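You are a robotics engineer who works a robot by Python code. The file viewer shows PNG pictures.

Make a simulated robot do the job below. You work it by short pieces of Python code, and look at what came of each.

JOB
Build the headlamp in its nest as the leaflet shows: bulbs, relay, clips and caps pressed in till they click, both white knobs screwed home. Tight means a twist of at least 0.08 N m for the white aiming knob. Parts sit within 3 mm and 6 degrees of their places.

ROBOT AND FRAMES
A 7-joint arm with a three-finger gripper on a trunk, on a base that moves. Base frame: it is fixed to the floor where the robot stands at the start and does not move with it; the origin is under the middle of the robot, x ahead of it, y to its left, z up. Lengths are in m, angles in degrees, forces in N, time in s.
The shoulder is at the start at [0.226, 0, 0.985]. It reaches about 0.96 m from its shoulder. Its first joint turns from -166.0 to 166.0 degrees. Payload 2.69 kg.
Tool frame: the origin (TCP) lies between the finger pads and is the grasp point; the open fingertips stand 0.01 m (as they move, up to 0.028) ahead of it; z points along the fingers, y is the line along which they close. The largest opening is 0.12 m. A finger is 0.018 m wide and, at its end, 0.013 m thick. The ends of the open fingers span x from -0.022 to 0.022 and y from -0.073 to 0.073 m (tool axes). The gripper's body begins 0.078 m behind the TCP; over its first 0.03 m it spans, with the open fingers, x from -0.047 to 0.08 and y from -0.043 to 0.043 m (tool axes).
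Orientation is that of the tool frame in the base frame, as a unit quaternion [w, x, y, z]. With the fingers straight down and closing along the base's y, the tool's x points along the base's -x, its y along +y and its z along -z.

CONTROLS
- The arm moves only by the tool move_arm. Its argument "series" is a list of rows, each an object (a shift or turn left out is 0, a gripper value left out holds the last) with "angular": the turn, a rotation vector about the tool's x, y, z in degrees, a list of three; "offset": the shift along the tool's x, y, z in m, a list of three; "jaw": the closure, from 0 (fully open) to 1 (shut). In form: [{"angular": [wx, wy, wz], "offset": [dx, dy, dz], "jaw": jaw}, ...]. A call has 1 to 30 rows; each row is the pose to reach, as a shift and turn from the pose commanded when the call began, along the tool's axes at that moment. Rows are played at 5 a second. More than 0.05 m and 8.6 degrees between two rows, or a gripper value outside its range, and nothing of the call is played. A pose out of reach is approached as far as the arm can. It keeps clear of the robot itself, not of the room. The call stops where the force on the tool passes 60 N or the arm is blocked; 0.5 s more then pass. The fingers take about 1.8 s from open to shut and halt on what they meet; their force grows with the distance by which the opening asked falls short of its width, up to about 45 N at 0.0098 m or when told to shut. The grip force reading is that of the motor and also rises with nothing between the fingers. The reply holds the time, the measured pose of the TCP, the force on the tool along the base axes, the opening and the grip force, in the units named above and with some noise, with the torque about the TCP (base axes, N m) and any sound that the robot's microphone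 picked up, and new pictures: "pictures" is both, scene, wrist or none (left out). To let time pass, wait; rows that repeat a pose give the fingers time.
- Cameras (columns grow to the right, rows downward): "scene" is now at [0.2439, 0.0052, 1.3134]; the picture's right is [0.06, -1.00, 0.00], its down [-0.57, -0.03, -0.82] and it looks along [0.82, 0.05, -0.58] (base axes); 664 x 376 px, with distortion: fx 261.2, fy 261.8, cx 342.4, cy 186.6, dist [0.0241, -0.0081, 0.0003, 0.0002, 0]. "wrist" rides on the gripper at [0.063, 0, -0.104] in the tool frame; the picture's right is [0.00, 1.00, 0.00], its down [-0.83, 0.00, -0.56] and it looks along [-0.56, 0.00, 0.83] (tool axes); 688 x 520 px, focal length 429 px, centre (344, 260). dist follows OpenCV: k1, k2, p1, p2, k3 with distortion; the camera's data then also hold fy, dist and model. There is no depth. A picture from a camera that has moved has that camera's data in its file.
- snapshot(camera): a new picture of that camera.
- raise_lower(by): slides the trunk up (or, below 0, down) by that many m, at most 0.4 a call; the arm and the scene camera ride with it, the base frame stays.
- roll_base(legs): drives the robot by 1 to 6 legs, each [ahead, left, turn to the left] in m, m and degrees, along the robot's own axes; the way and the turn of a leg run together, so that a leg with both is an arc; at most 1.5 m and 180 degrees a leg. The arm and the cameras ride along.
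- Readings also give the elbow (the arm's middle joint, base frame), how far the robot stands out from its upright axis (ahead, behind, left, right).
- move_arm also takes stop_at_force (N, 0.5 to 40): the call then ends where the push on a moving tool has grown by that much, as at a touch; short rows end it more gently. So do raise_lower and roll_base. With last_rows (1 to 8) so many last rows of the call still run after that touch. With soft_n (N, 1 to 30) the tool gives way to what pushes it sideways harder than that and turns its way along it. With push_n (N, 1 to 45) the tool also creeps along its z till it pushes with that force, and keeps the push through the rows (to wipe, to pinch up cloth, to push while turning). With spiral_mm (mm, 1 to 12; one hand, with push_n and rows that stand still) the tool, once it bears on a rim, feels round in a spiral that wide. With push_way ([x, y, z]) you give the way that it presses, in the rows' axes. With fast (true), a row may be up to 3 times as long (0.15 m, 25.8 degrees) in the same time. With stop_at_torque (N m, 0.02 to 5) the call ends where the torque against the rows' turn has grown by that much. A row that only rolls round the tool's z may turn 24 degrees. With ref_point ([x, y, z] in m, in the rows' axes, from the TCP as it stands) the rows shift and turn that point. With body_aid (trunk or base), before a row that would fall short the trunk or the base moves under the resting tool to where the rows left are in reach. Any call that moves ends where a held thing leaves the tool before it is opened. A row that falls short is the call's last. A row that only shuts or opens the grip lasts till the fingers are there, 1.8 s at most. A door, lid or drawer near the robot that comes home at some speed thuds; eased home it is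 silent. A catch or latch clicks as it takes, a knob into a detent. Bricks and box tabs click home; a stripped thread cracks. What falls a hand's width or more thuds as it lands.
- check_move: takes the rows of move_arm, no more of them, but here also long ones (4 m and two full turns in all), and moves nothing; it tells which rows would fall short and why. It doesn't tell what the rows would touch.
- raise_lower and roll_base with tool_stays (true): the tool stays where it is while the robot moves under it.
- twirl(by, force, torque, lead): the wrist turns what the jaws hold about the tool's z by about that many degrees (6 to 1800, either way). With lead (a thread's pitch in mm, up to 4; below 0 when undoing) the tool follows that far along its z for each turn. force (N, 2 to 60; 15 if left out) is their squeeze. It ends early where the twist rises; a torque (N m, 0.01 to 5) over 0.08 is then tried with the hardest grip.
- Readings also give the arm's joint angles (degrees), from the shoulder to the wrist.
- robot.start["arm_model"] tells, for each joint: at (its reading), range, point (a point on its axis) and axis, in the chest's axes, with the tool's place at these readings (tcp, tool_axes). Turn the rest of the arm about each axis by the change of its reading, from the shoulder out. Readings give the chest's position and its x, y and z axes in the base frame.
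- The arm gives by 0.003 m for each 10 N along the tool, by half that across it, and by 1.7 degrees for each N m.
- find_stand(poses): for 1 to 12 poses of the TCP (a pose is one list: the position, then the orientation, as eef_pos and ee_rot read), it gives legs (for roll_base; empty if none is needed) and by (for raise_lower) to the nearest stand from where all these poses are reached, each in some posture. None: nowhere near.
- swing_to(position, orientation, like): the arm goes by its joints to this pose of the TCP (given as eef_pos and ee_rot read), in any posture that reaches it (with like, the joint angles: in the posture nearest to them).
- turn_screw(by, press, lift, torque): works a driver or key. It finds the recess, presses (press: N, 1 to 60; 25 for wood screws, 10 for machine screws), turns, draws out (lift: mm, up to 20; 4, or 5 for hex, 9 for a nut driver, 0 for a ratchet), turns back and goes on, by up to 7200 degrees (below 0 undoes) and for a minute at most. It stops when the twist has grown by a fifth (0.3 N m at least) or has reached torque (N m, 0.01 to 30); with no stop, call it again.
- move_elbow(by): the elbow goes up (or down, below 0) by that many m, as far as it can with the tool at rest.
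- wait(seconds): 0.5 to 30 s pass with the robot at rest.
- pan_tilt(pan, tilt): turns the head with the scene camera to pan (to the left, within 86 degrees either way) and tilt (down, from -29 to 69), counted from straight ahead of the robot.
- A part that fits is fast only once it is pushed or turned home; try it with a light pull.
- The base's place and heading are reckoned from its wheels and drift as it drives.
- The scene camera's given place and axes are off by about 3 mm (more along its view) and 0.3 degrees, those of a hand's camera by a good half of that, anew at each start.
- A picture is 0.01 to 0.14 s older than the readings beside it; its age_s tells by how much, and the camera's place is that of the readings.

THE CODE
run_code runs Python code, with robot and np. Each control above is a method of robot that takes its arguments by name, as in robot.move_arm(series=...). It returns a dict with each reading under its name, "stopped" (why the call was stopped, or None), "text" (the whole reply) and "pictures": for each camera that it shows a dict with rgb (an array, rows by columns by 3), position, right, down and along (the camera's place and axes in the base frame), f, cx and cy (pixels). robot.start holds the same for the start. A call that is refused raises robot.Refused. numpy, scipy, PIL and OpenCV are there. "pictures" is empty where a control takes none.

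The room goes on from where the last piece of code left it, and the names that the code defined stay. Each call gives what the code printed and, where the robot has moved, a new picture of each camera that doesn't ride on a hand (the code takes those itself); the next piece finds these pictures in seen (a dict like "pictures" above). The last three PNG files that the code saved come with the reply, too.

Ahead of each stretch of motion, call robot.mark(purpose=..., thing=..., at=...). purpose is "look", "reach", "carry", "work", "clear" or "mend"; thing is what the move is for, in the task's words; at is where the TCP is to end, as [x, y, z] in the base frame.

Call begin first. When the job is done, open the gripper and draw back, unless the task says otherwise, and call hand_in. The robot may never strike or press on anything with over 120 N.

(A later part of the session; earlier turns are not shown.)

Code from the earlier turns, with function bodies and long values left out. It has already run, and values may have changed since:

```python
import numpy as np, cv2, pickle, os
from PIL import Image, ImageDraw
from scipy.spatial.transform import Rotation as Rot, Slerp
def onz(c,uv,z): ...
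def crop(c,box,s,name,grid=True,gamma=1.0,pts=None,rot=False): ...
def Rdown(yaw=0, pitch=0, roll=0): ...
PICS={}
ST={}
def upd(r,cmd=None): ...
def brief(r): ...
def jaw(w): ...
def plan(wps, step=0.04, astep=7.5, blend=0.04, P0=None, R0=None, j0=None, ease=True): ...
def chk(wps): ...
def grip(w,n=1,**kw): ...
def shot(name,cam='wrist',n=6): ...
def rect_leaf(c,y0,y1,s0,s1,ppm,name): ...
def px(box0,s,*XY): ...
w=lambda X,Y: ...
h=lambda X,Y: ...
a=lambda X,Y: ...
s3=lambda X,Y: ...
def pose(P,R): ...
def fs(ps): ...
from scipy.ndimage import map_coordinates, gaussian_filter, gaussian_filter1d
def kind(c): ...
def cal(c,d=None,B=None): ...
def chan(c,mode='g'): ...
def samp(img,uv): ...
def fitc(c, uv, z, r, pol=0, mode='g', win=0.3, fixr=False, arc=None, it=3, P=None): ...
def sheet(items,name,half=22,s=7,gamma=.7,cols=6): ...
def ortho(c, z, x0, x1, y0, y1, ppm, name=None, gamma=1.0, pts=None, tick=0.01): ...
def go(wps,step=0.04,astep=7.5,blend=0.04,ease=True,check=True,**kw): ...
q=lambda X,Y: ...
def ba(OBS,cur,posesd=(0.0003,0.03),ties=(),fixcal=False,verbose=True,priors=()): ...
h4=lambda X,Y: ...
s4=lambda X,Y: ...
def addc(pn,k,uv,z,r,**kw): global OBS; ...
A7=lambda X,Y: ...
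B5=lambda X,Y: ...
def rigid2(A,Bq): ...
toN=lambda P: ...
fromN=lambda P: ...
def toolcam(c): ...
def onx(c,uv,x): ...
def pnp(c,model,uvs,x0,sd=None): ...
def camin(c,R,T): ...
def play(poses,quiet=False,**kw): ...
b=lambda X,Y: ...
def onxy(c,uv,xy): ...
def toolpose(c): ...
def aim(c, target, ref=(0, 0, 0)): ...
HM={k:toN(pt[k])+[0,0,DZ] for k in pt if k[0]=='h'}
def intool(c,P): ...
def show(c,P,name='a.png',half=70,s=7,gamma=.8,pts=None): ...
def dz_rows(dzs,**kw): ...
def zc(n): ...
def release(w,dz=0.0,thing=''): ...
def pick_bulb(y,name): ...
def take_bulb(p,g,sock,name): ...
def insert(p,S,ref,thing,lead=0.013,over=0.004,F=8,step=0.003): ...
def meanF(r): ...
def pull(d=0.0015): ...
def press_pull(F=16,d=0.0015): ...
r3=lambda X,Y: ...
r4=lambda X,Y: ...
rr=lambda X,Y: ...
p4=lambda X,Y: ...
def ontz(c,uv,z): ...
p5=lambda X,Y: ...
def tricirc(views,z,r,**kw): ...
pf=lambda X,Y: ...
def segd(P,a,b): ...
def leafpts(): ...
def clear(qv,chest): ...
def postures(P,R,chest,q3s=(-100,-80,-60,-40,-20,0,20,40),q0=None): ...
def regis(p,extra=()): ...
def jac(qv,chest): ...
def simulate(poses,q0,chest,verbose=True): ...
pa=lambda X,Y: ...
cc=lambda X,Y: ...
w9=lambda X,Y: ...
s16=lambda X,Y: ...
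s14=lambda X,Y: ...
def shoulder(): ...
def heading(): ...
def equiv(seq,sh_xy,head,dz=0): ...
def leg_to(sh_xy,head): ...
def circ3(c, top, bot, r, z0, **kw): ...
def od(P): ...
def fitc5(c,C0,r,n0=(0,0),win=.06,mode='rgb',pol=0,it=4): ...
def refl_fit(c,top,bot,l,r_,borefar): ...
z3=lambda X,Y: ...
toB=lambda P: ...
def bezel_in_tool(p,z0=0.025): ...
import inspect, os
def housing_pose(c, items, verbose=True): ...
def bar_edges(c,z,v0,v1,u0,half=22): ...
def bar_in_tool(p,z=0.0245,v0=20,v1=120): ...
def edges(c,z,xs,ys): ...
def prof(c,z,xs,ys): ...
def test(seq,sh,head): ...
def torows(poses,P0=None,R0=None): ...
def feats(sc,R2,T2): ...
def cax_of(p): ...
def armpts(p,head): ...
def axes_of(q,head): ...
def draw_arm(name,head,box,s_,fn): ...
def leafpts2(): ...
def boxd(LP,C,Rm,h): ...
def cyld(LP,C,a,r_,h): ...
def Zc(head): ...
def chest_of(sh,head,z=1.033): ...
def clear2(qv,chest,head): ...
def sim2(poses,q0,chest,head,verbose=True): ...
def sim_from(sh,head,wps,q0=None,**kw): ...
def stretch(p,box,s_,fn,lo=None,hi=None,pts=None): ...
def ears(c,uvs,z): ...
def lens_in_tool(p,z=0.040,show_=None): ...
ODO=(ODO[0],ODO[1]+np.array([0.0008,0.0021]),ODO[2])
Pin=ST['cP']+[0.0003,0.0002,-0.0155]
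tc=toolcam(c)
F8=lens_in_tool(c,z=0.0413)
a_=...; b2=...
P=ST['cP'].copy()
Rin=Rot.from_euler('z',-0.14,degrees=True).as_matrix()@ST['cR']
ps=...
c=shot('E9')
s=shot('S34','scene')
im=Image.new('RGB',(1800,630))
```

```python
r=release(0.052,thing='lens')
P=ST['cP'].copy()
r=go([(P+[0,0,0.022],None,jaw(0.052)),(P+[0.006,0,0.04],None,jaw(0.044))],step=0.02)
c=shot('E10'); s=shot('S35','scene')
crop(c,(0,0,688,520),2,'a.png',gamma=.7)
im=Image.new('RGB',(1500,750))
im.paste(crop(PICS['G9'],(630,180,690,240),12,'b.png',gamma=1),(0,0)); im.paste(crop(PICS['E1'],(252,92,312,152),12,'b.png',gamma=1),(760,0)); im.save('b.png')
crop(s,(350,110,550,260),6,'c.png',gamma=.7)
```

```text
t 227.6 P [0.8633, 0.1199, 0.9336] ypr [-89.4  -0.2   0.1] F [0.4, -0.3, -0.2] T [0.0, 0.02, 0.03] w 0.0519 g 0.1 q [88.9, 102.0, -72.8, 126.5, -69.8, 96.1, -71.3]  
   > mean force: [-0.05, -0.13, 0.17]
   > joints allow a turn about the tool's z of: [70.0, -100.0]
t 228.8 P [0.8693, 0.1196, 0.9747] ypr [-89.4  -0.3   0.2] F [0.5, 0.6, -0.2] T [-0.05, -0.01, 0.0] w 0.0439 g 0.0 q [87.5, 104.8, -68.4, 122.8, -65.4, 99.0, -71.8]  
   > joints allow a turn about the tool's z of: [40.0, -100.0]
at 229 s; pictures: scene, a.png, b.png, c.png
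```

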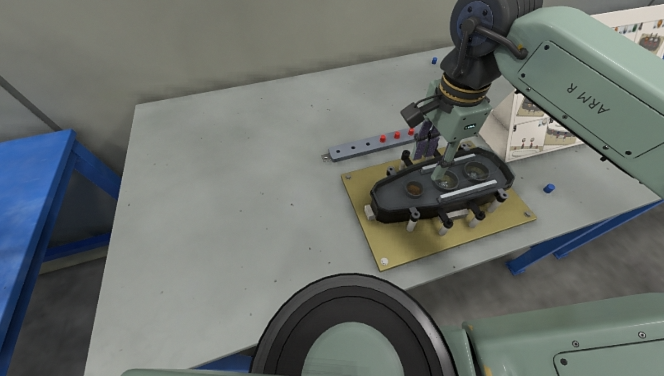

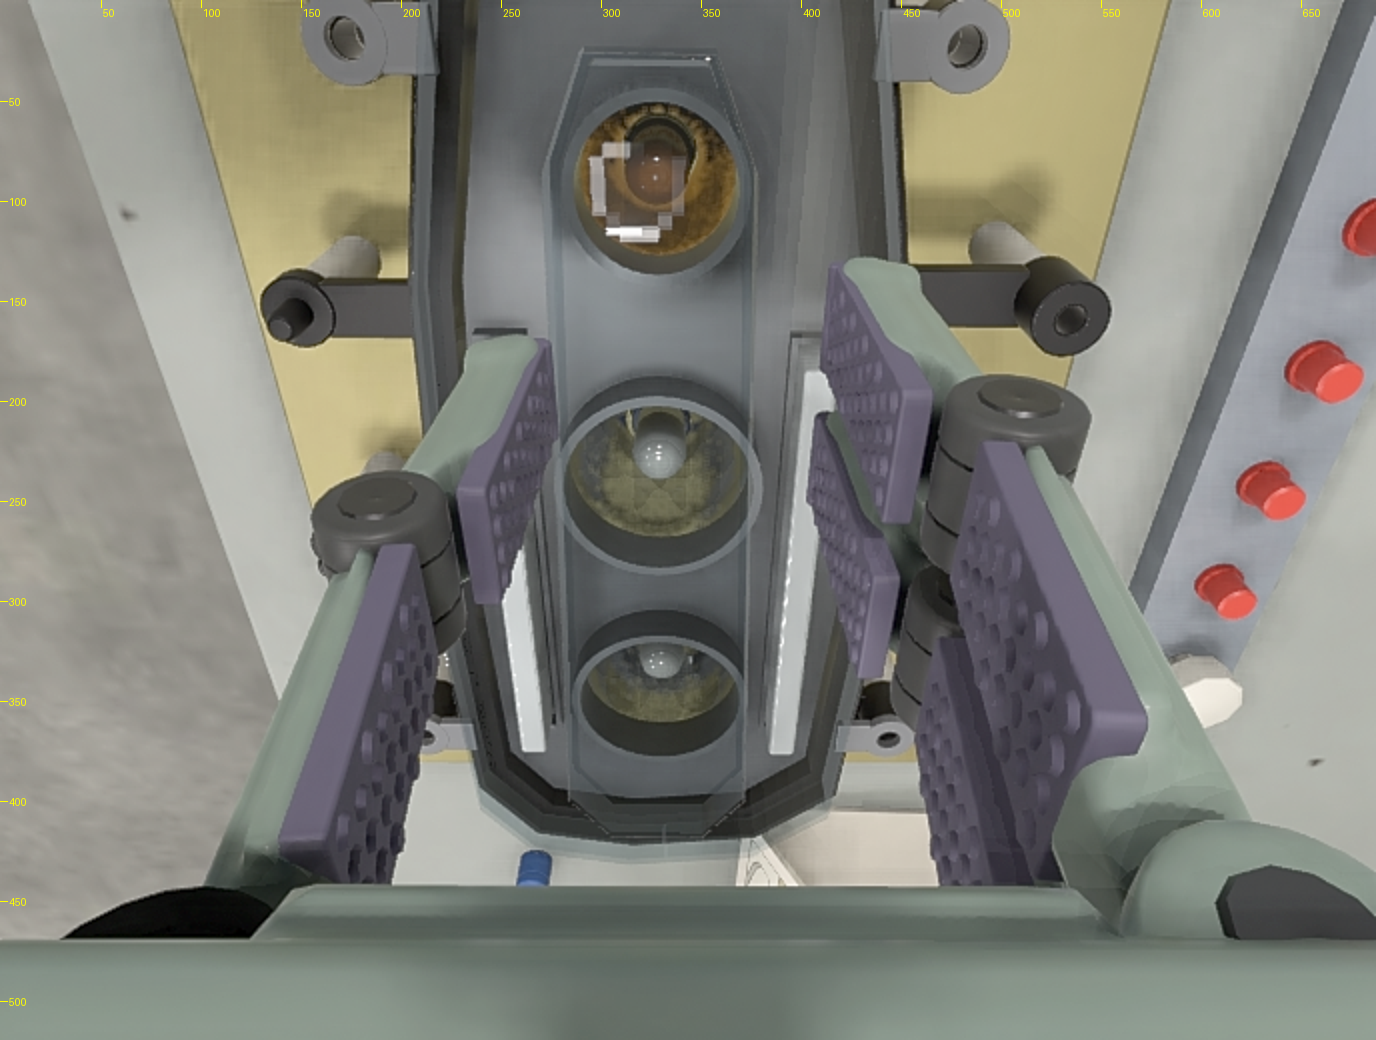

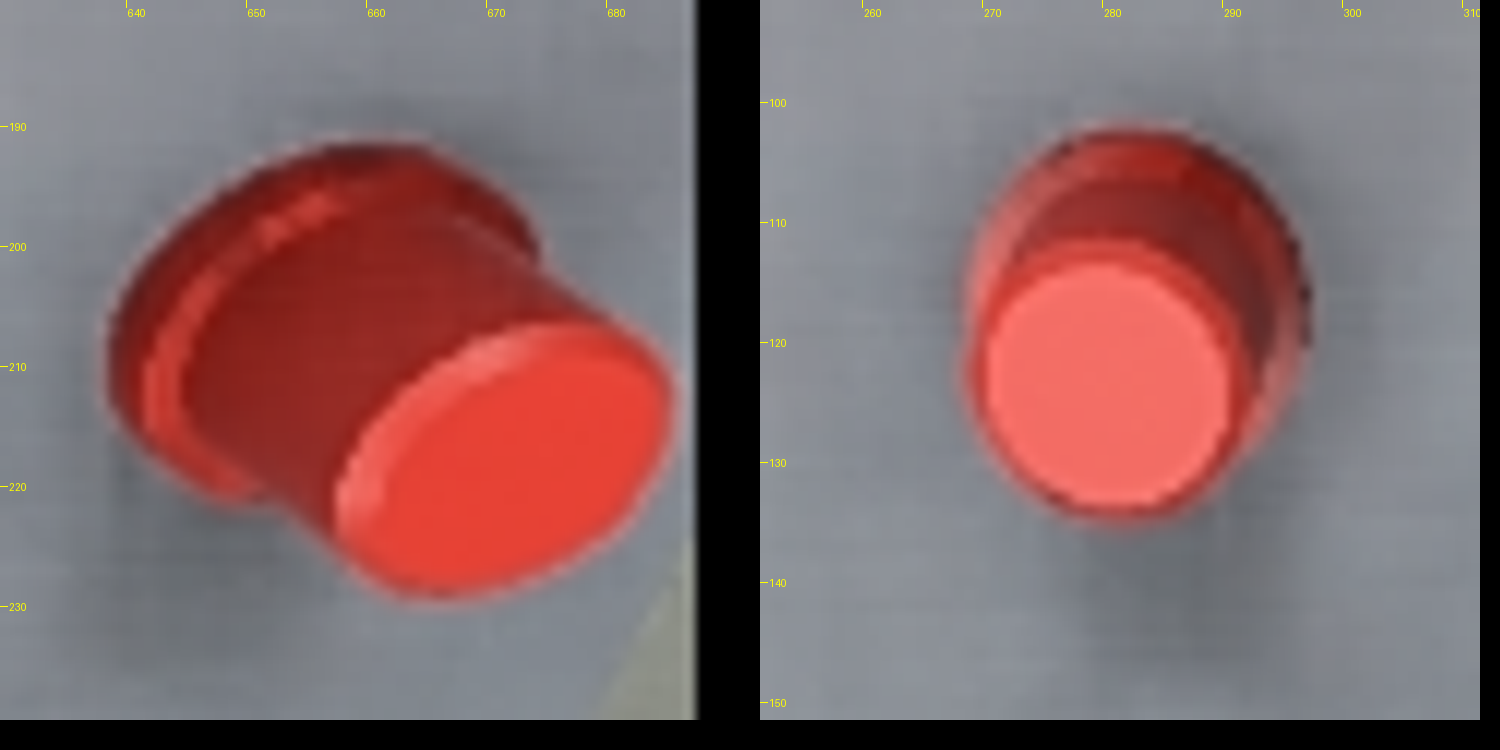

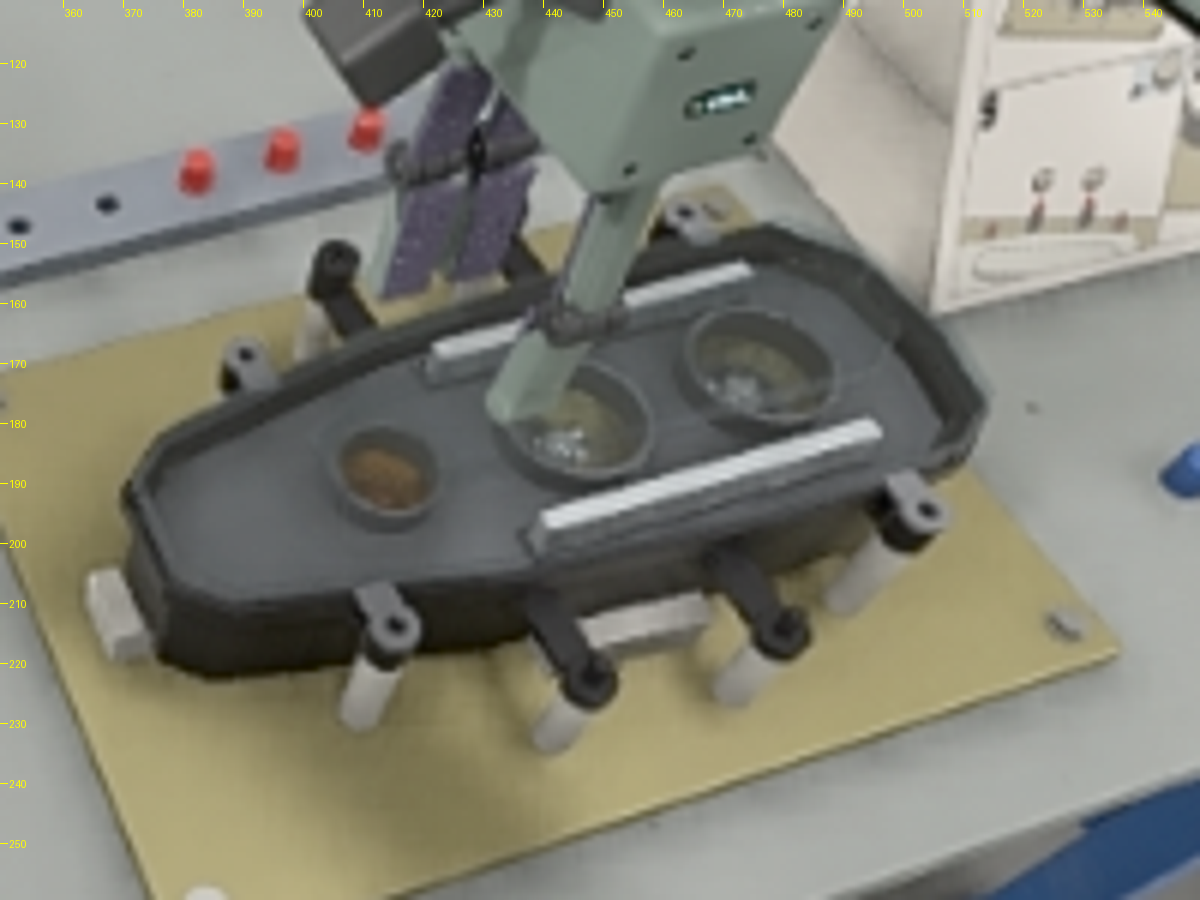

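```python
e10=cal(PICS['E10'])
EA={'hNL':fitc(e10,(172,20),0.892,0.008,mode='rgb',win=.12,arc=(110,330)),'hFL':fitc(e10,(483.5,23),0.892,0.008,mode='rgb',win=.12,arc=(30,250)),'hFR':fitc(e10,(444,369),0.892,0.0038,mode='g',win=.3,fixr=True),'hNR':fitc(e10,(211.5,367),0.892,0.0038,mode='g',win=.3,arc=(-60,150),fixr=True)}
fk_=fitc(e10,(535,159.5),0.889,0.009,mode='rgb',win=.15)
for k,f in EA.items(): print(k,f['C'],round(f['r'],4),(f['C']-od(HM[k]))[:2]*1e3)
print('hKL',fk_['C'],fk_['r'],(fk_['C']-od(HM['hKL']))*1e3)
sheet([(k,e10,f['uv'],f['out']) for k,f in EA.items()],'a.png',half=26,s=6,cols=4)
# clip from G9 and E1
g9=cal(PICS['G9']); e1=cal(PICS['E1'])
top9=fitc(g9,(673,218.5),0.845,0.0055,mode='g',win=.15); top1=fitc(e1,(280.5,123.5),0.845,0.0055,mode='g',win=.15)
print(top9['C'],top9['r'],top1['C'],top1['r'])
fl=fitc(g9,(655.5,206.5),0.8315,0.0078,mode='red',win=.2,arc=(60,230),pol=-1); print('flange bottom',fl['C'],fl['r'], 'top z from axis',onxy(g9,top9['uv'],fl['C']))
sheet([('top',g9,top9['uv'],np.r_[top9['out'],fl['out']]),('t1',e1,top1['uv'],top1['out'])],'b.png',half=38,s=8)
for nm,uv in[('c2',(669.5,191)),('c3',(641.5,250)),('c4',(619.5,300))]:
    f=fitc(e10,uv,0.8455,0.0055,mode='g',win=.2); print(nm,f['C'],f['r'])
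```

```text
hNL [0.8056 0.168  0.892 ] 0.008 [0.8557 1.4326]
hFL [0.9225 0.1689 0.892 ] 0.008 [-0.2693  1.3725]
hFR [ 0.9358 -0.0206  0.892 ] 0.0038 [-0.4085  1.9842]
hNR [ 0.7913 -0.0212  0.892 ] 0.0038 [0.0956 2.2021]
hKL [0.9582 0.1146 0.889 ] 0.008861629643357707 [-0.0989  1.8467  0.221 ]
[ 1.0628 -0.0042  0.845 ] 0.005483420676740539 [ 1.0653 -0.0048  0.845 ] 0.0055111286493310305
flange bottom [ 1.0615 -0.0035  0.8315] 0.007669155202434345 top z from axis [ 1.0616 -0.0034  0.8464]
c2 [1.063  0.0809 0.8455] 0.006384195865773856
c3 [1.0636 0.0392 0.8455] 0.006328687557198449
c4 [ 1.0641 -0.0026  0.8455] 0.006318666768649827
at 229 s; pictures: a.png, b.png
```

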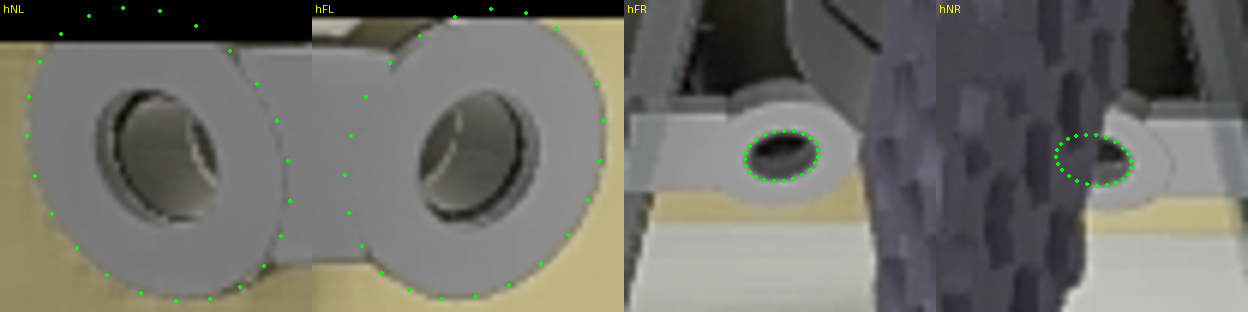

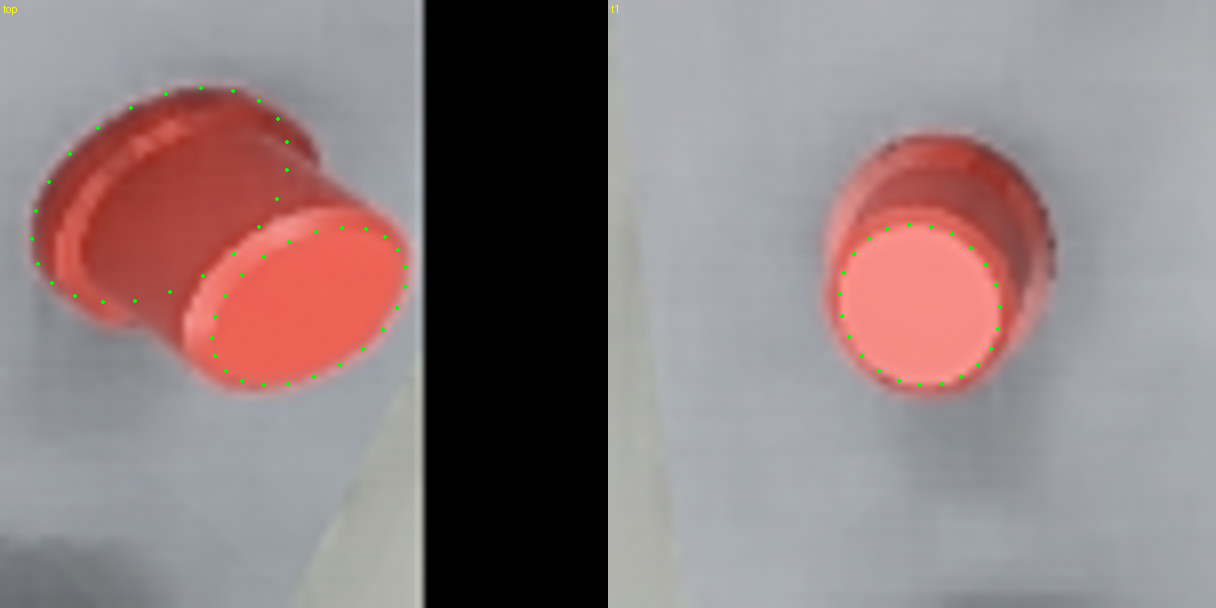

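```python
ODO=(ODO[0],ODO[1]+np.array([0.0,0.0015]),ODO[2])
CL={1:np.array([1.0625,0.123]),2:np.array([1.063,0.081]),3:np.array([1.0635,0.039]),4:np.array([1.064,-0.003])}
Rn=Rdown(-90)
robot.mark(purpose='reach',thing='red clip',at=[1.0625,0.123,0.871])
wps=[((1.03,0.123,0.965),Rn,jaw(0.03)),((1.0625,0.123,0.925),Rn,jaw(0.027)),((1.0625,0.123,0.893),Rn,None)]
r=go(wps,step=0.04,blend=0.03)
c=shot('C1'); crop(c,(0,0,688,520),2,'a.png',gamma=.8)
c1=cal(c); f=fitc(c1,None,0.8465,0.0055,mode='g',win=.2,P=CL[1]); print(f['C'],f['r'],toolpose(c1)[0]); show(c1,f['C'],'b.png',half=50,s=8,pts=f['out'])
```

```text
t 230.8 P [1.0614, 0.1244, 0.8913] ypr [-90.4  -0.1   0.2] F [-0.2, 0.4, -0.6] T [-0.02, 0.0, 0.02] w 0.0272 g 0.1 q [57.0, 102.1, -86.8, 97.6, -77.6, 91.3, -69.8]  
   > joints allow a turn about the tool's z of: [250.0, -100.0]
[1.0632 0.1234 0.8465] 0.006351564707354527 [1.0618 0.126  0.8897]
at 231 s; pictures: scene, a.png, b.png
```

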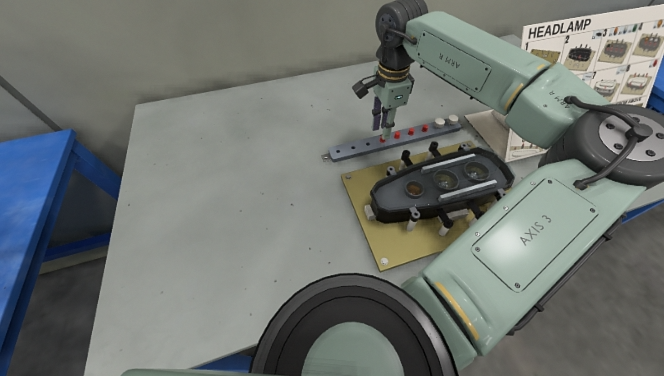

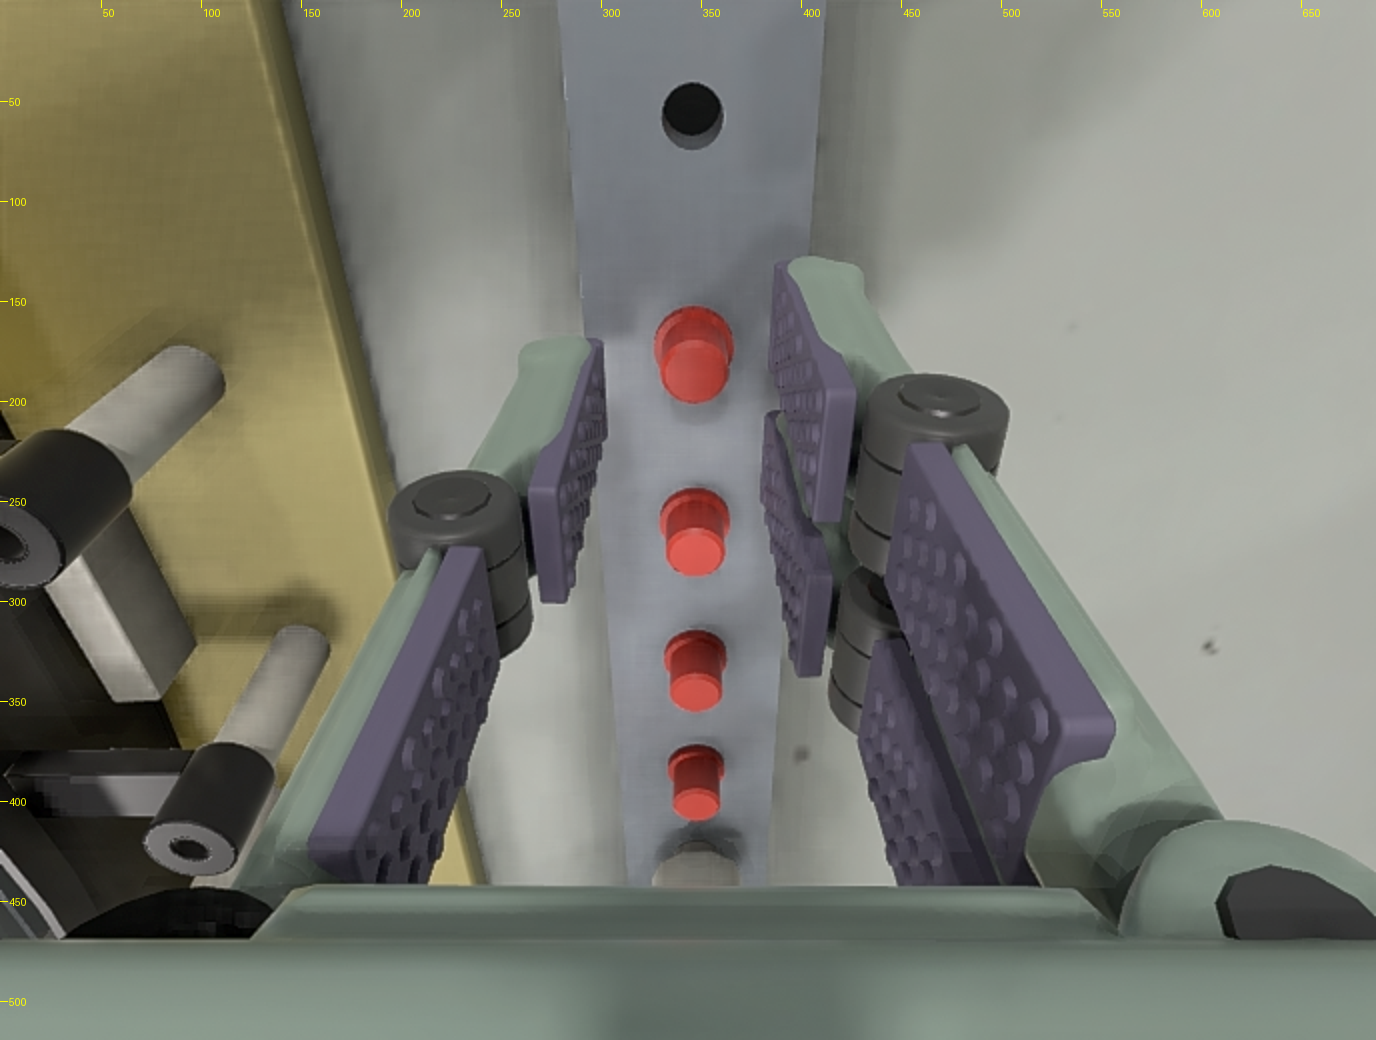

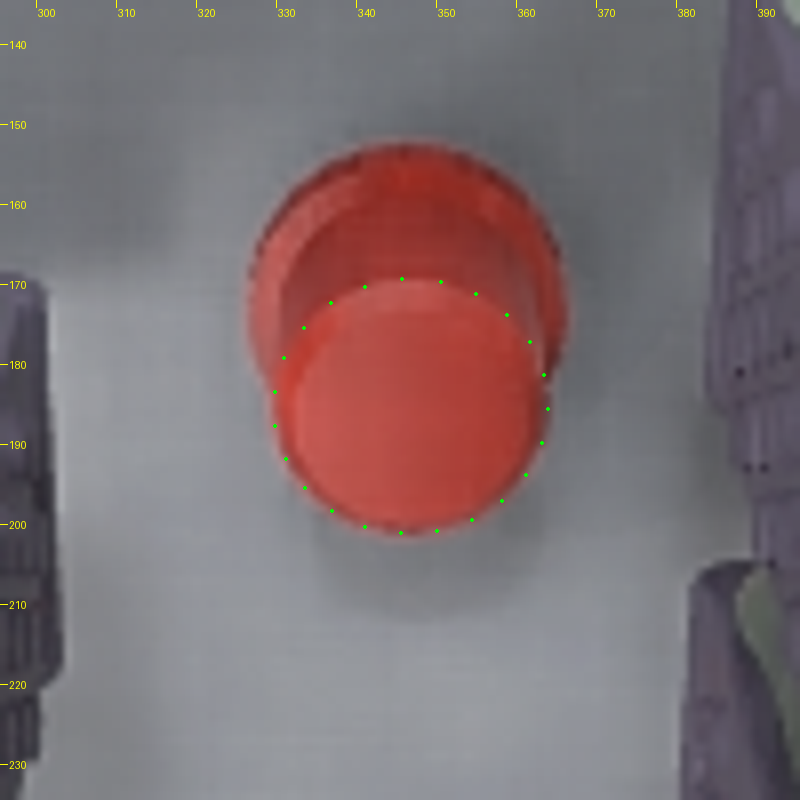

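```python
cs={}
for i in CL:
    f=fitc(c1,None,0.8455,0.0064,mode='red',win=.15,P=CL[i],arc=(90,270),pol=-1); cs[i]=f['C']; print(i,f['C'],f['r'])
hole=fitc(c1,(346,58),0.8315,0.0054,win=.2,arc=(-90,90)); print(hole['C'],hole['r'])
Pg=aim(c1,np.r_[cs[1][:2],0.871],(0,0.0006,0)); print(Pg)
def take(Pg,thing,wo=0.021,wg=0.004):
    robot.mark(purpose='reach',thing=thing,at=[float(x) for x in Pg])
    r=go([(Pg+[0,0,0.010],None,jaw(wo+0.002)),(Pg,None,jaw(wo))],step=0.012); return grip(wg)
r=take(Pg,'red clip')
c=shot('C2'); crop(c,(250,110,450,310),5,'a.png',gamma=.8)
def clip_in_tool(p,z0=0.0255,fn=None):
    tc=toolcam(p); z=z0
    f=fitc(tc,None,z,0.0064,mode='rgb',win=.12,P=[0,0.0006],arc=(120,240),fixr=True)
    f2=fitc(tc,None,z+0.0135,0.0077,mode='red',pol=-1,win=.25,P=[0,0.0006],arc=(-60,60),fixr=True)
    print('head',f['C'],'flange',f2['C'])
    if fn: show(tc,f['C'],fn,half=45,s=9,pts=np.r_[f['out'],f2['out']])
    return f,f2
f,f2=clip_in_tool(c,fn='b.png'); print(toolpose(cal(c))[0])
```

```text
1 [1.0632 0.123  0.8455] 0.006465565181996746
2 [1.0637 0.0815 0.8455] 0.006440079170097386
3 [1.0644 0.04   0.8455] 0.006634932593458245
4 [ 1.0651 -0.0017  0.8455] 0.00674611287135718
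[1.0626 0.1643 0.8315] 0.00536539553710677
[1.0633 0.1199 0.8743]
t 231.8 P [1.0639, 0.1217, 0.8727] ypr [-90.4  -0.1   0.2] F [0.4, -1.1, 0.4] T [-0.03, 0.01, 0.01] w 0.0213 g 0.0 q [57.0, 100.8, -88.3, 97.7, -79.1, 90.0, -70.2]  
   > joints allow a turn about the tool's z of: [250.0, -100.0]
t 232.8 P [1.0639, 0.1216, 0.8728] ypr [-90.4  -0.1   0.2] F [0.3, -0.3, 0.0] T [0.02, 0.01, -0.01] w 0.0113 g 25.6 q [57.1, 100.8, -88.3, 97.7, -79.2, 90.0, -70.1]  
   > mean force: [-0.21, 0.05, 0.17]
   > joints allow a turn about the tool's z of: [250.0, -100.0]
head [-0.0008  0.0001  0.0255] flange [0.0022 0.0003 0.039 ]
[1.0625 0.1209 0.8731]
at 233 s; pictures: scene, a.png, b.png
```

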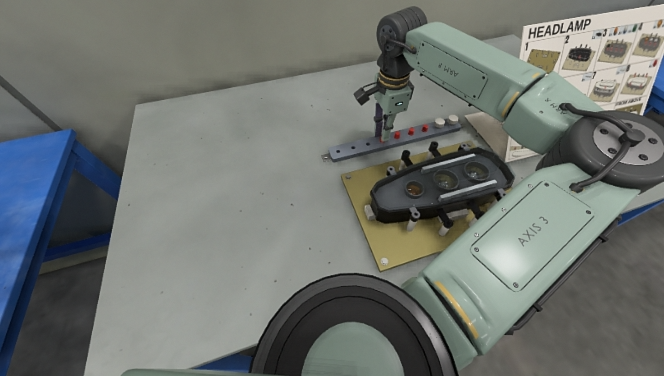

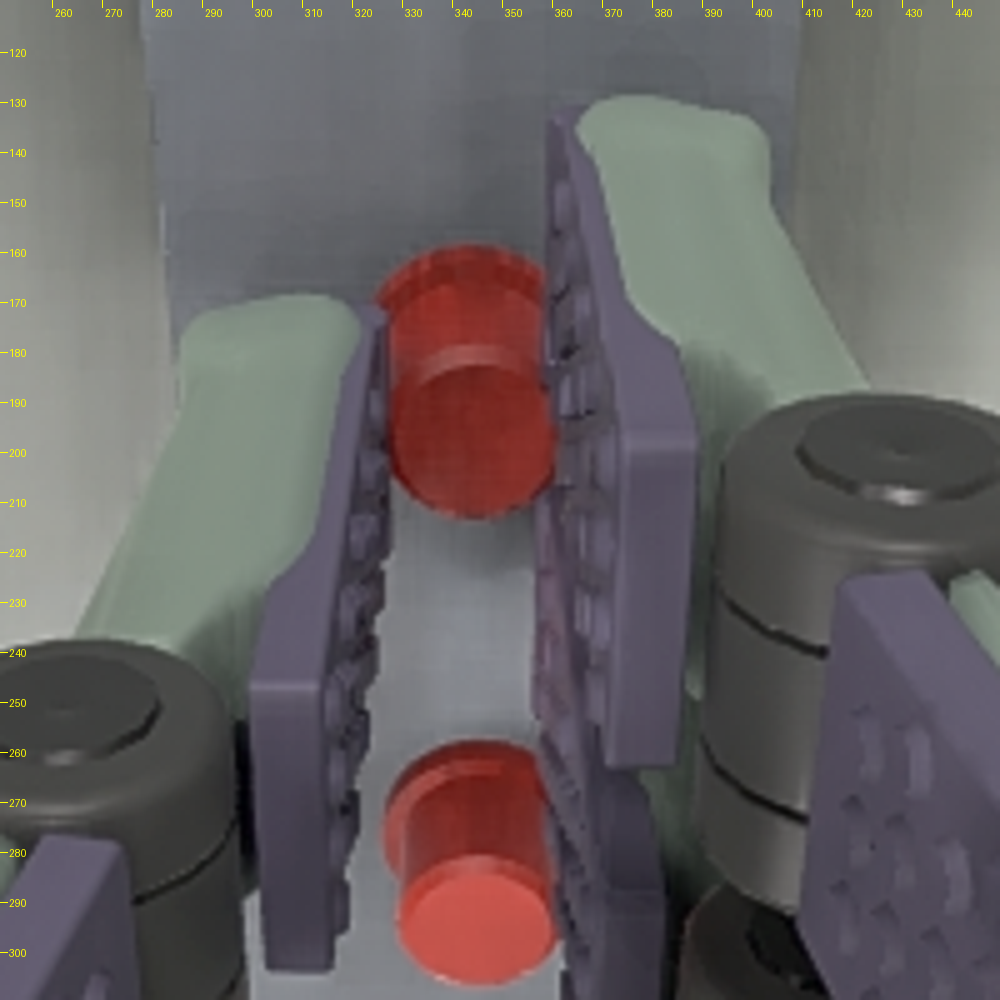

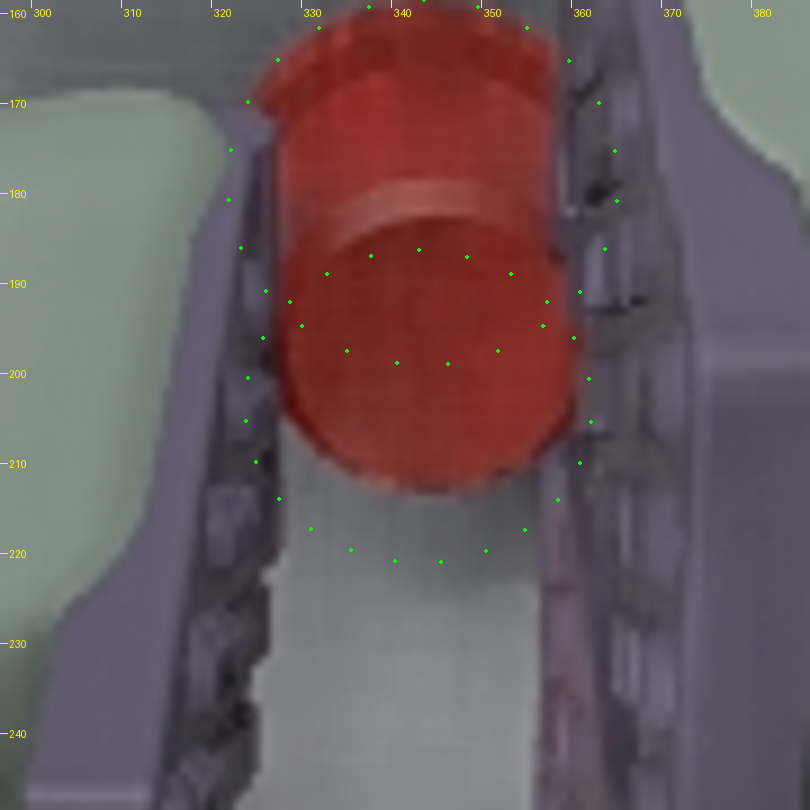

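```python
def clip_in_tool(p,z=0.0275,fn=None):
    tc=toolcam(p); red=chan(p,'red')
    col=gaussian_filter1d(red[:,341:347].mean(1),0.7); d=np.gradient(col)
    sub=lambda k:k+0.5*(d[k-1]-d[k+1])/(d[k-1]-2*d[k]+d[k+1])
    vb=sub(195+int(np.argmin(d[195:240]))); vt=sub(135+int(np.argmax(d[135:185])))
    P0=onz(tc,(344,vb),z)+[0.0064,0,0]
    f=fitc(tc,None,z,0.0064,mode='red',pol=-1,win=.15,P=P0,arc=(125,235),fixr=True)
    f2=fitc(tc,None,z+0.014,0.0077,mode='red',pol=-1,win=.2,P=onz(tc,(344,vt),z+0.014)-[0.0077,0,0],arc=(-50,50),fixr=True)
    print('head',f['C'],'flange',f2['C'],'v',round(vt,1),round(vb,1))
    if fn: show(tc,f['C'],fn,half=60,s=8,pts=np.r_[f['out'],f2['out']])
    return f,f2
f,f2=clip_in_tool(PICS['C2'])
def carry_clip(k,zt=0.0415,via=None):
    E_=od(HM[k]); P=ST['cP'].copy(); Ph=np.array([E_[0]-0.0004,E_[1],0.892+zt+0.019])
    robot.mark(purpose='carry',thing='red clip',at=[float(E_[0]),float(E_[1]),0.892+zt])
    d=(Ph-P)[:2]; d/=np.linalg.norm(d)
    wps=[(P+[0,0,0.035],None,None),(np.r_[P[:2]+d*0.03,0.965],None,None)]+(via or [])+[(np.r_[Ph[:2]-d*0.003,0.975],None,None),(Ph,None,None)]
    return go(wps,step=0.035,blend=0.02)
r=carry_clip('hFL')
c=shot('C3'); s=shot('S36','scene'); crop(c,(0,0,688,520),2,'a.png',gamma=.7); f,f2=clip_in_tool(c,fn='b.png'); crop(s,(370,130,450,200),12,'c.png',gamma=.7)
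```

```text
head [0.0013 0.0005 0.0275] flange [0.0013 0.0003 0.0415] v 158.6 213.0
t 234.9 P [0.9234, 0.1687, 0.9524] ypr [-90.4   0.1   0.2] F [0.4, 0.0, 0.0] T [-0.04, 0.01, 0.01] w 0.0113 g 24.8 q [76.5, 106.8, -73.1, 122.5, -67.0, 94.4, -61.5]  
   > joints allow a turn about the tool's z of: [50.0, -110.0]
head [0.0014 0.0004 0.0275] flange [0.0014 0.0003 0.0415] v 158.2 212.5
at 235 s; pictures: scene, a.png, b.png, c.png
```

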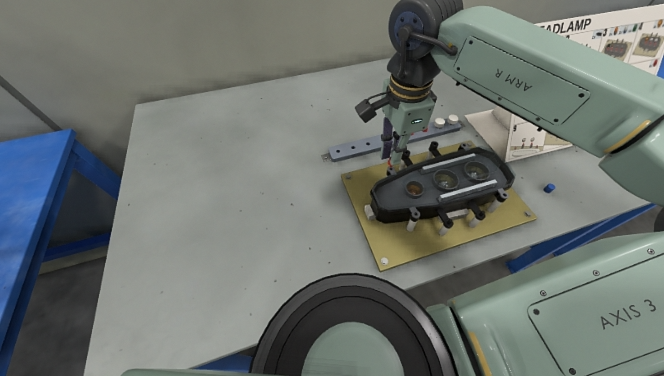

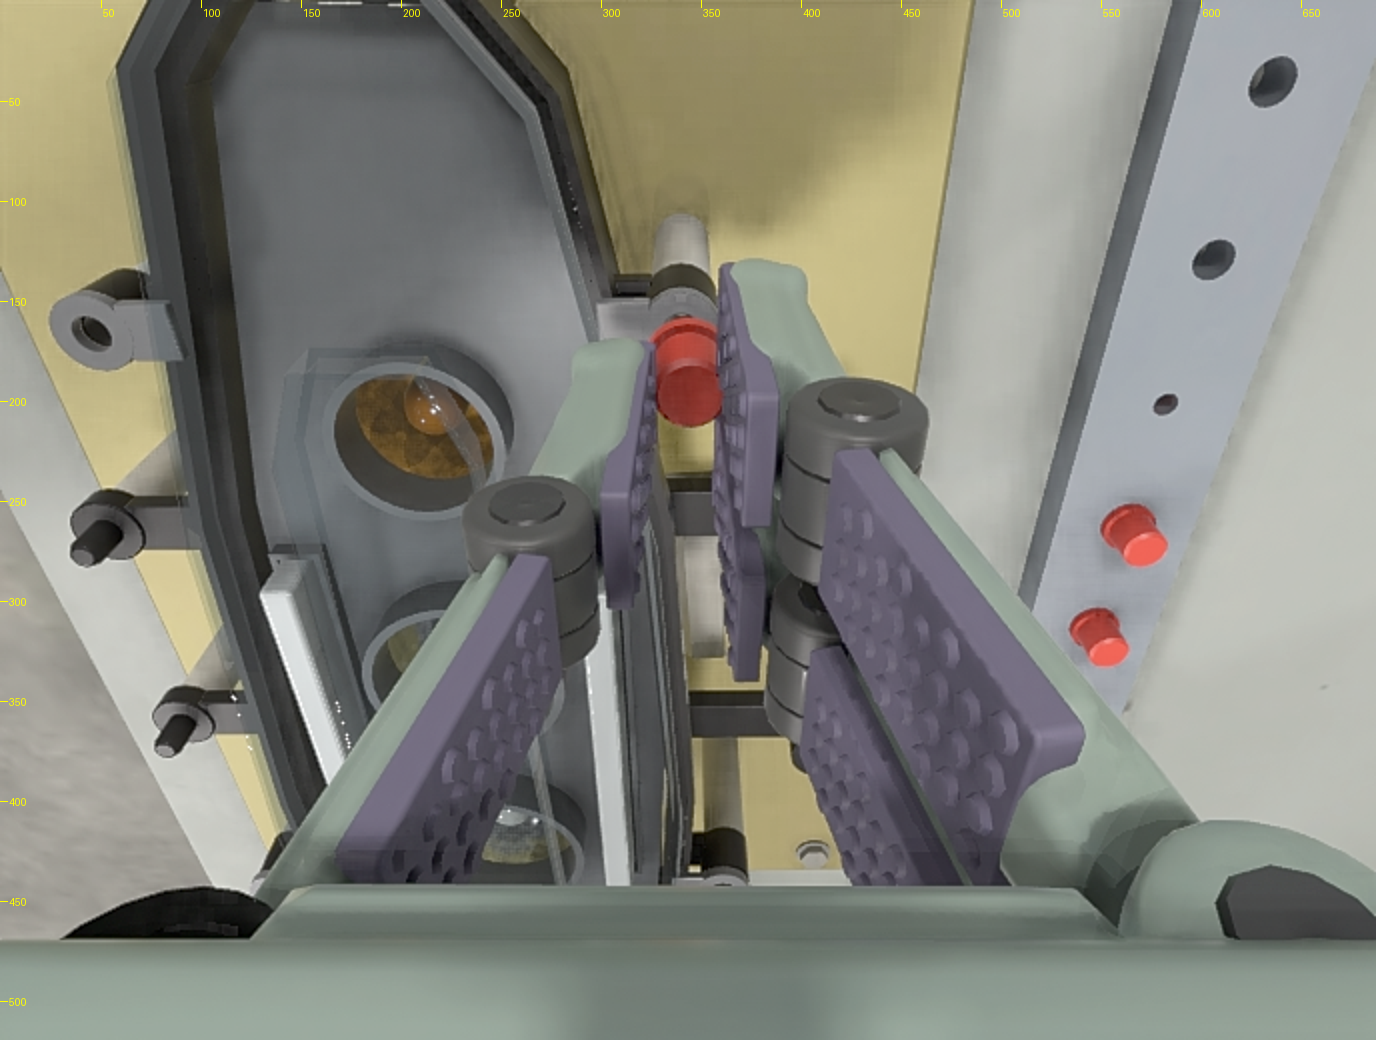

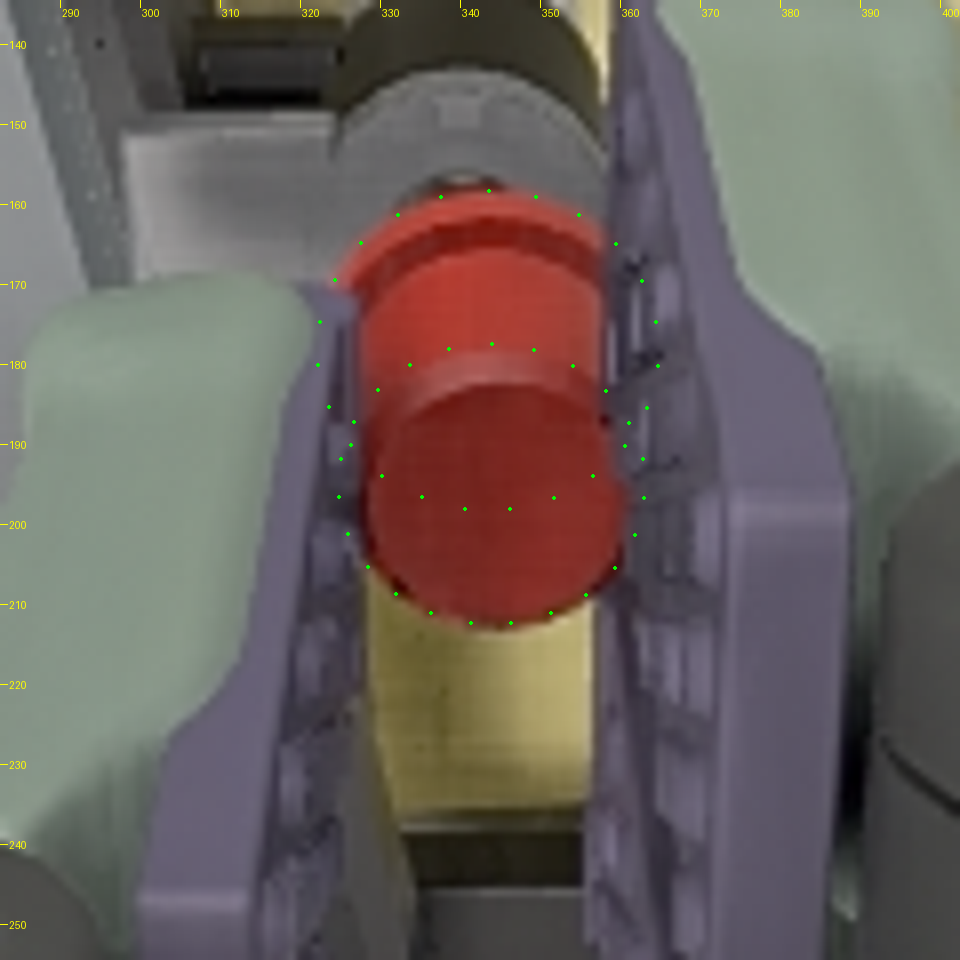

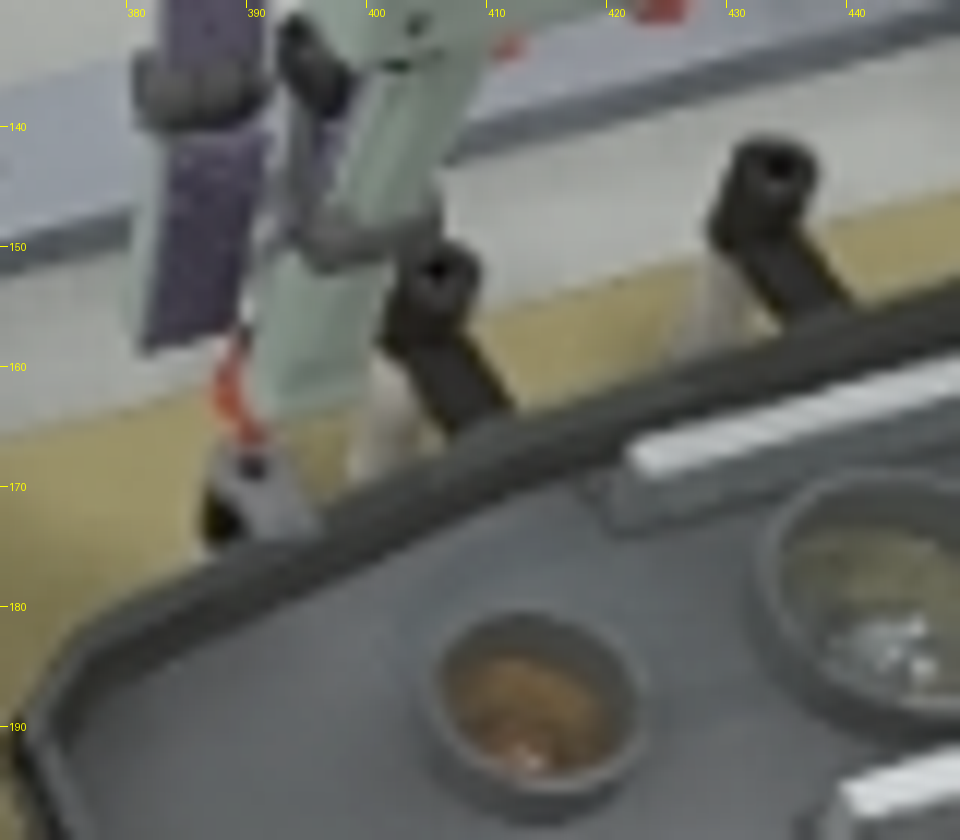

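```python
def ear_fit(c,k,fn=None):
    cc_=cal(c); E_=od(HM[k])
    f=fitc(cc_,None,0.889,0.008,mode='g',pol=-1,win=.3,P=E_,arc=(35,145),fixr=True)
    f=fitc(cc_,None,0.889,0.008,mode='g',pol=-1,win=.15,P=f['C'],arc=(30,150),fixr=True)
    h=fitc(cc_,None,0.892,0.0038,mode='g',pol=1,win=.25,P=f['C'],arc=(65,115),fixr=True)
    print('ear',f['C'],round(f['res'],2),'hole',h['C'],'model',E_)
    if fn: show(cc_,f['C'],fn,half=36,s=12,pts=np.r_[f['out'],h['out']])
    return cc_,f,h
c3,fe,fh=ear_fit(PICS['C3'],'hFL','a.png')
o=fitc(c3,(46,165),0.892,0.0038,mode='g',win=.25); print(o['C'],o['r'],np.linalg.norm(o['C'][:2]-fe['C'][:2]))
print('clip',toolpose(c3)[0]+toolpose(c3)[1]@f2['C'],ST['cP'],aim(c3,np.r_[fe['C'][:2],0.892],f2['C']))
```

```text
ear [0.9234 0.1689 0.889 ] 0.08 hole [0.9235 0.169  0.892 ] model [0.9228 0.169  0.8889]
[0.8058 0.1682 0.892 ] 0.0037148727399941533 0.11754283964109445
clip [0.9251 0.1715 0.9101] [0.9224 0.169  0.9525] [0.9207 0.1664 0.9344]
at 235 s; pictures: a.png
```

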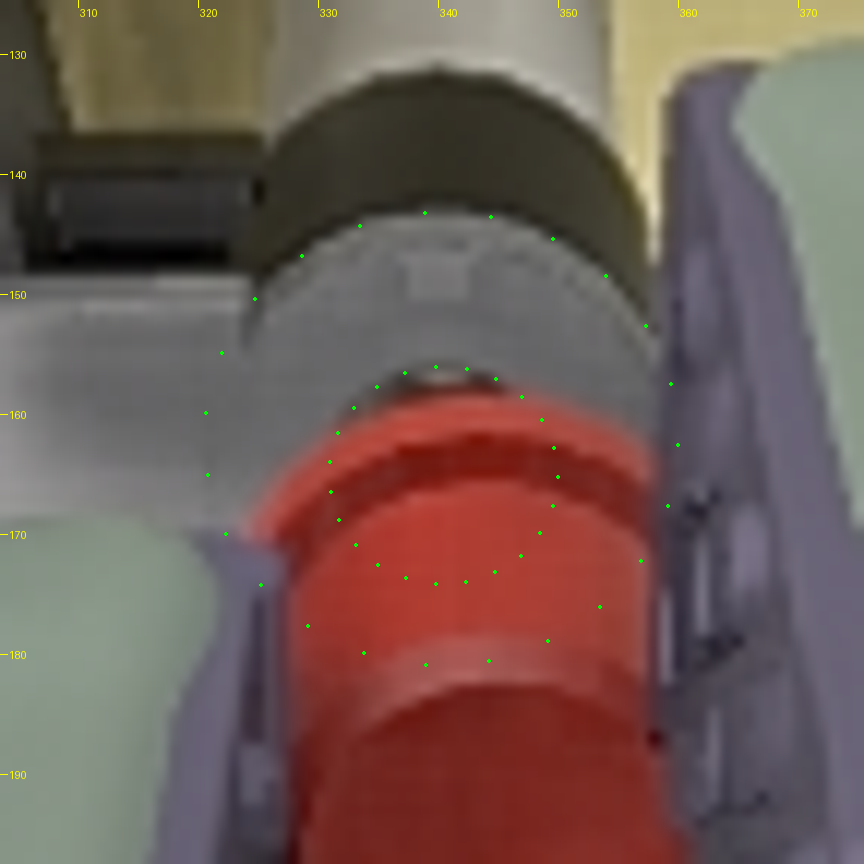

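```python
def put_clip(c3,fe,f2,F=8):
    Pin=aim(c3,np.r_[fe['C'][:2],0.892],f2['C'])
    robot.mark(purpose='work',thing='red clip',at=[float(x) for x in Pin])
    ps=[(Pin+[0,0,d],ST['cR'],None) for d in [0.0175,0.016,0.0135,0.011,0.008,0.005,0.002,-0.001,-0.004]]
    r=play(ps,stop_at_force=F); print('seat z',Pin[2].round(4),'cmd',ST['cP']); return r,Pin
r,Pin=put_clip(c3,fe,f2)
c=shot('C4'); s=shot('S37','scene'); f,f2=clip_in_tool(c,fn='b.png'); crop(s,(370,130,450,200),12,'c.png',gamma=.7); print(toolpose(cal(c))[0])
```

```text
t 236.7 P [0.9197, 0.1686, 0.9475] ypr [-90.4  -0.    0.3] F [1.1, 0.9, 4.3] T [0.03, -0.05, 0.0] w 0.004 g 0.0 q [77.2, 106.2, -73.4, 123.1, -67.5, 94.2, -61.8] STOP: stopped in row 7: the force on the tool changed by as much as was asked; the commanded pose now lies on the row's line, as far along as the tool got
   > joints allow a turn about the tool's z of: [50.0, -110.0]
   > stopped in row 7: the force on the tool changed by as much as was asked; the commanded pose now lies on the row's line, as far along as the tool got
seat z 0.9344 cmd [0.9207 0.1664 0.9475]
head [0.0082 0.002  0.0275] flange [0.0047 0.0016 0.0415] v 149.2 191.9
[0.9208 0.1675 0.9476]
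at 237 s; pictures: scene, b.png, c.png
```

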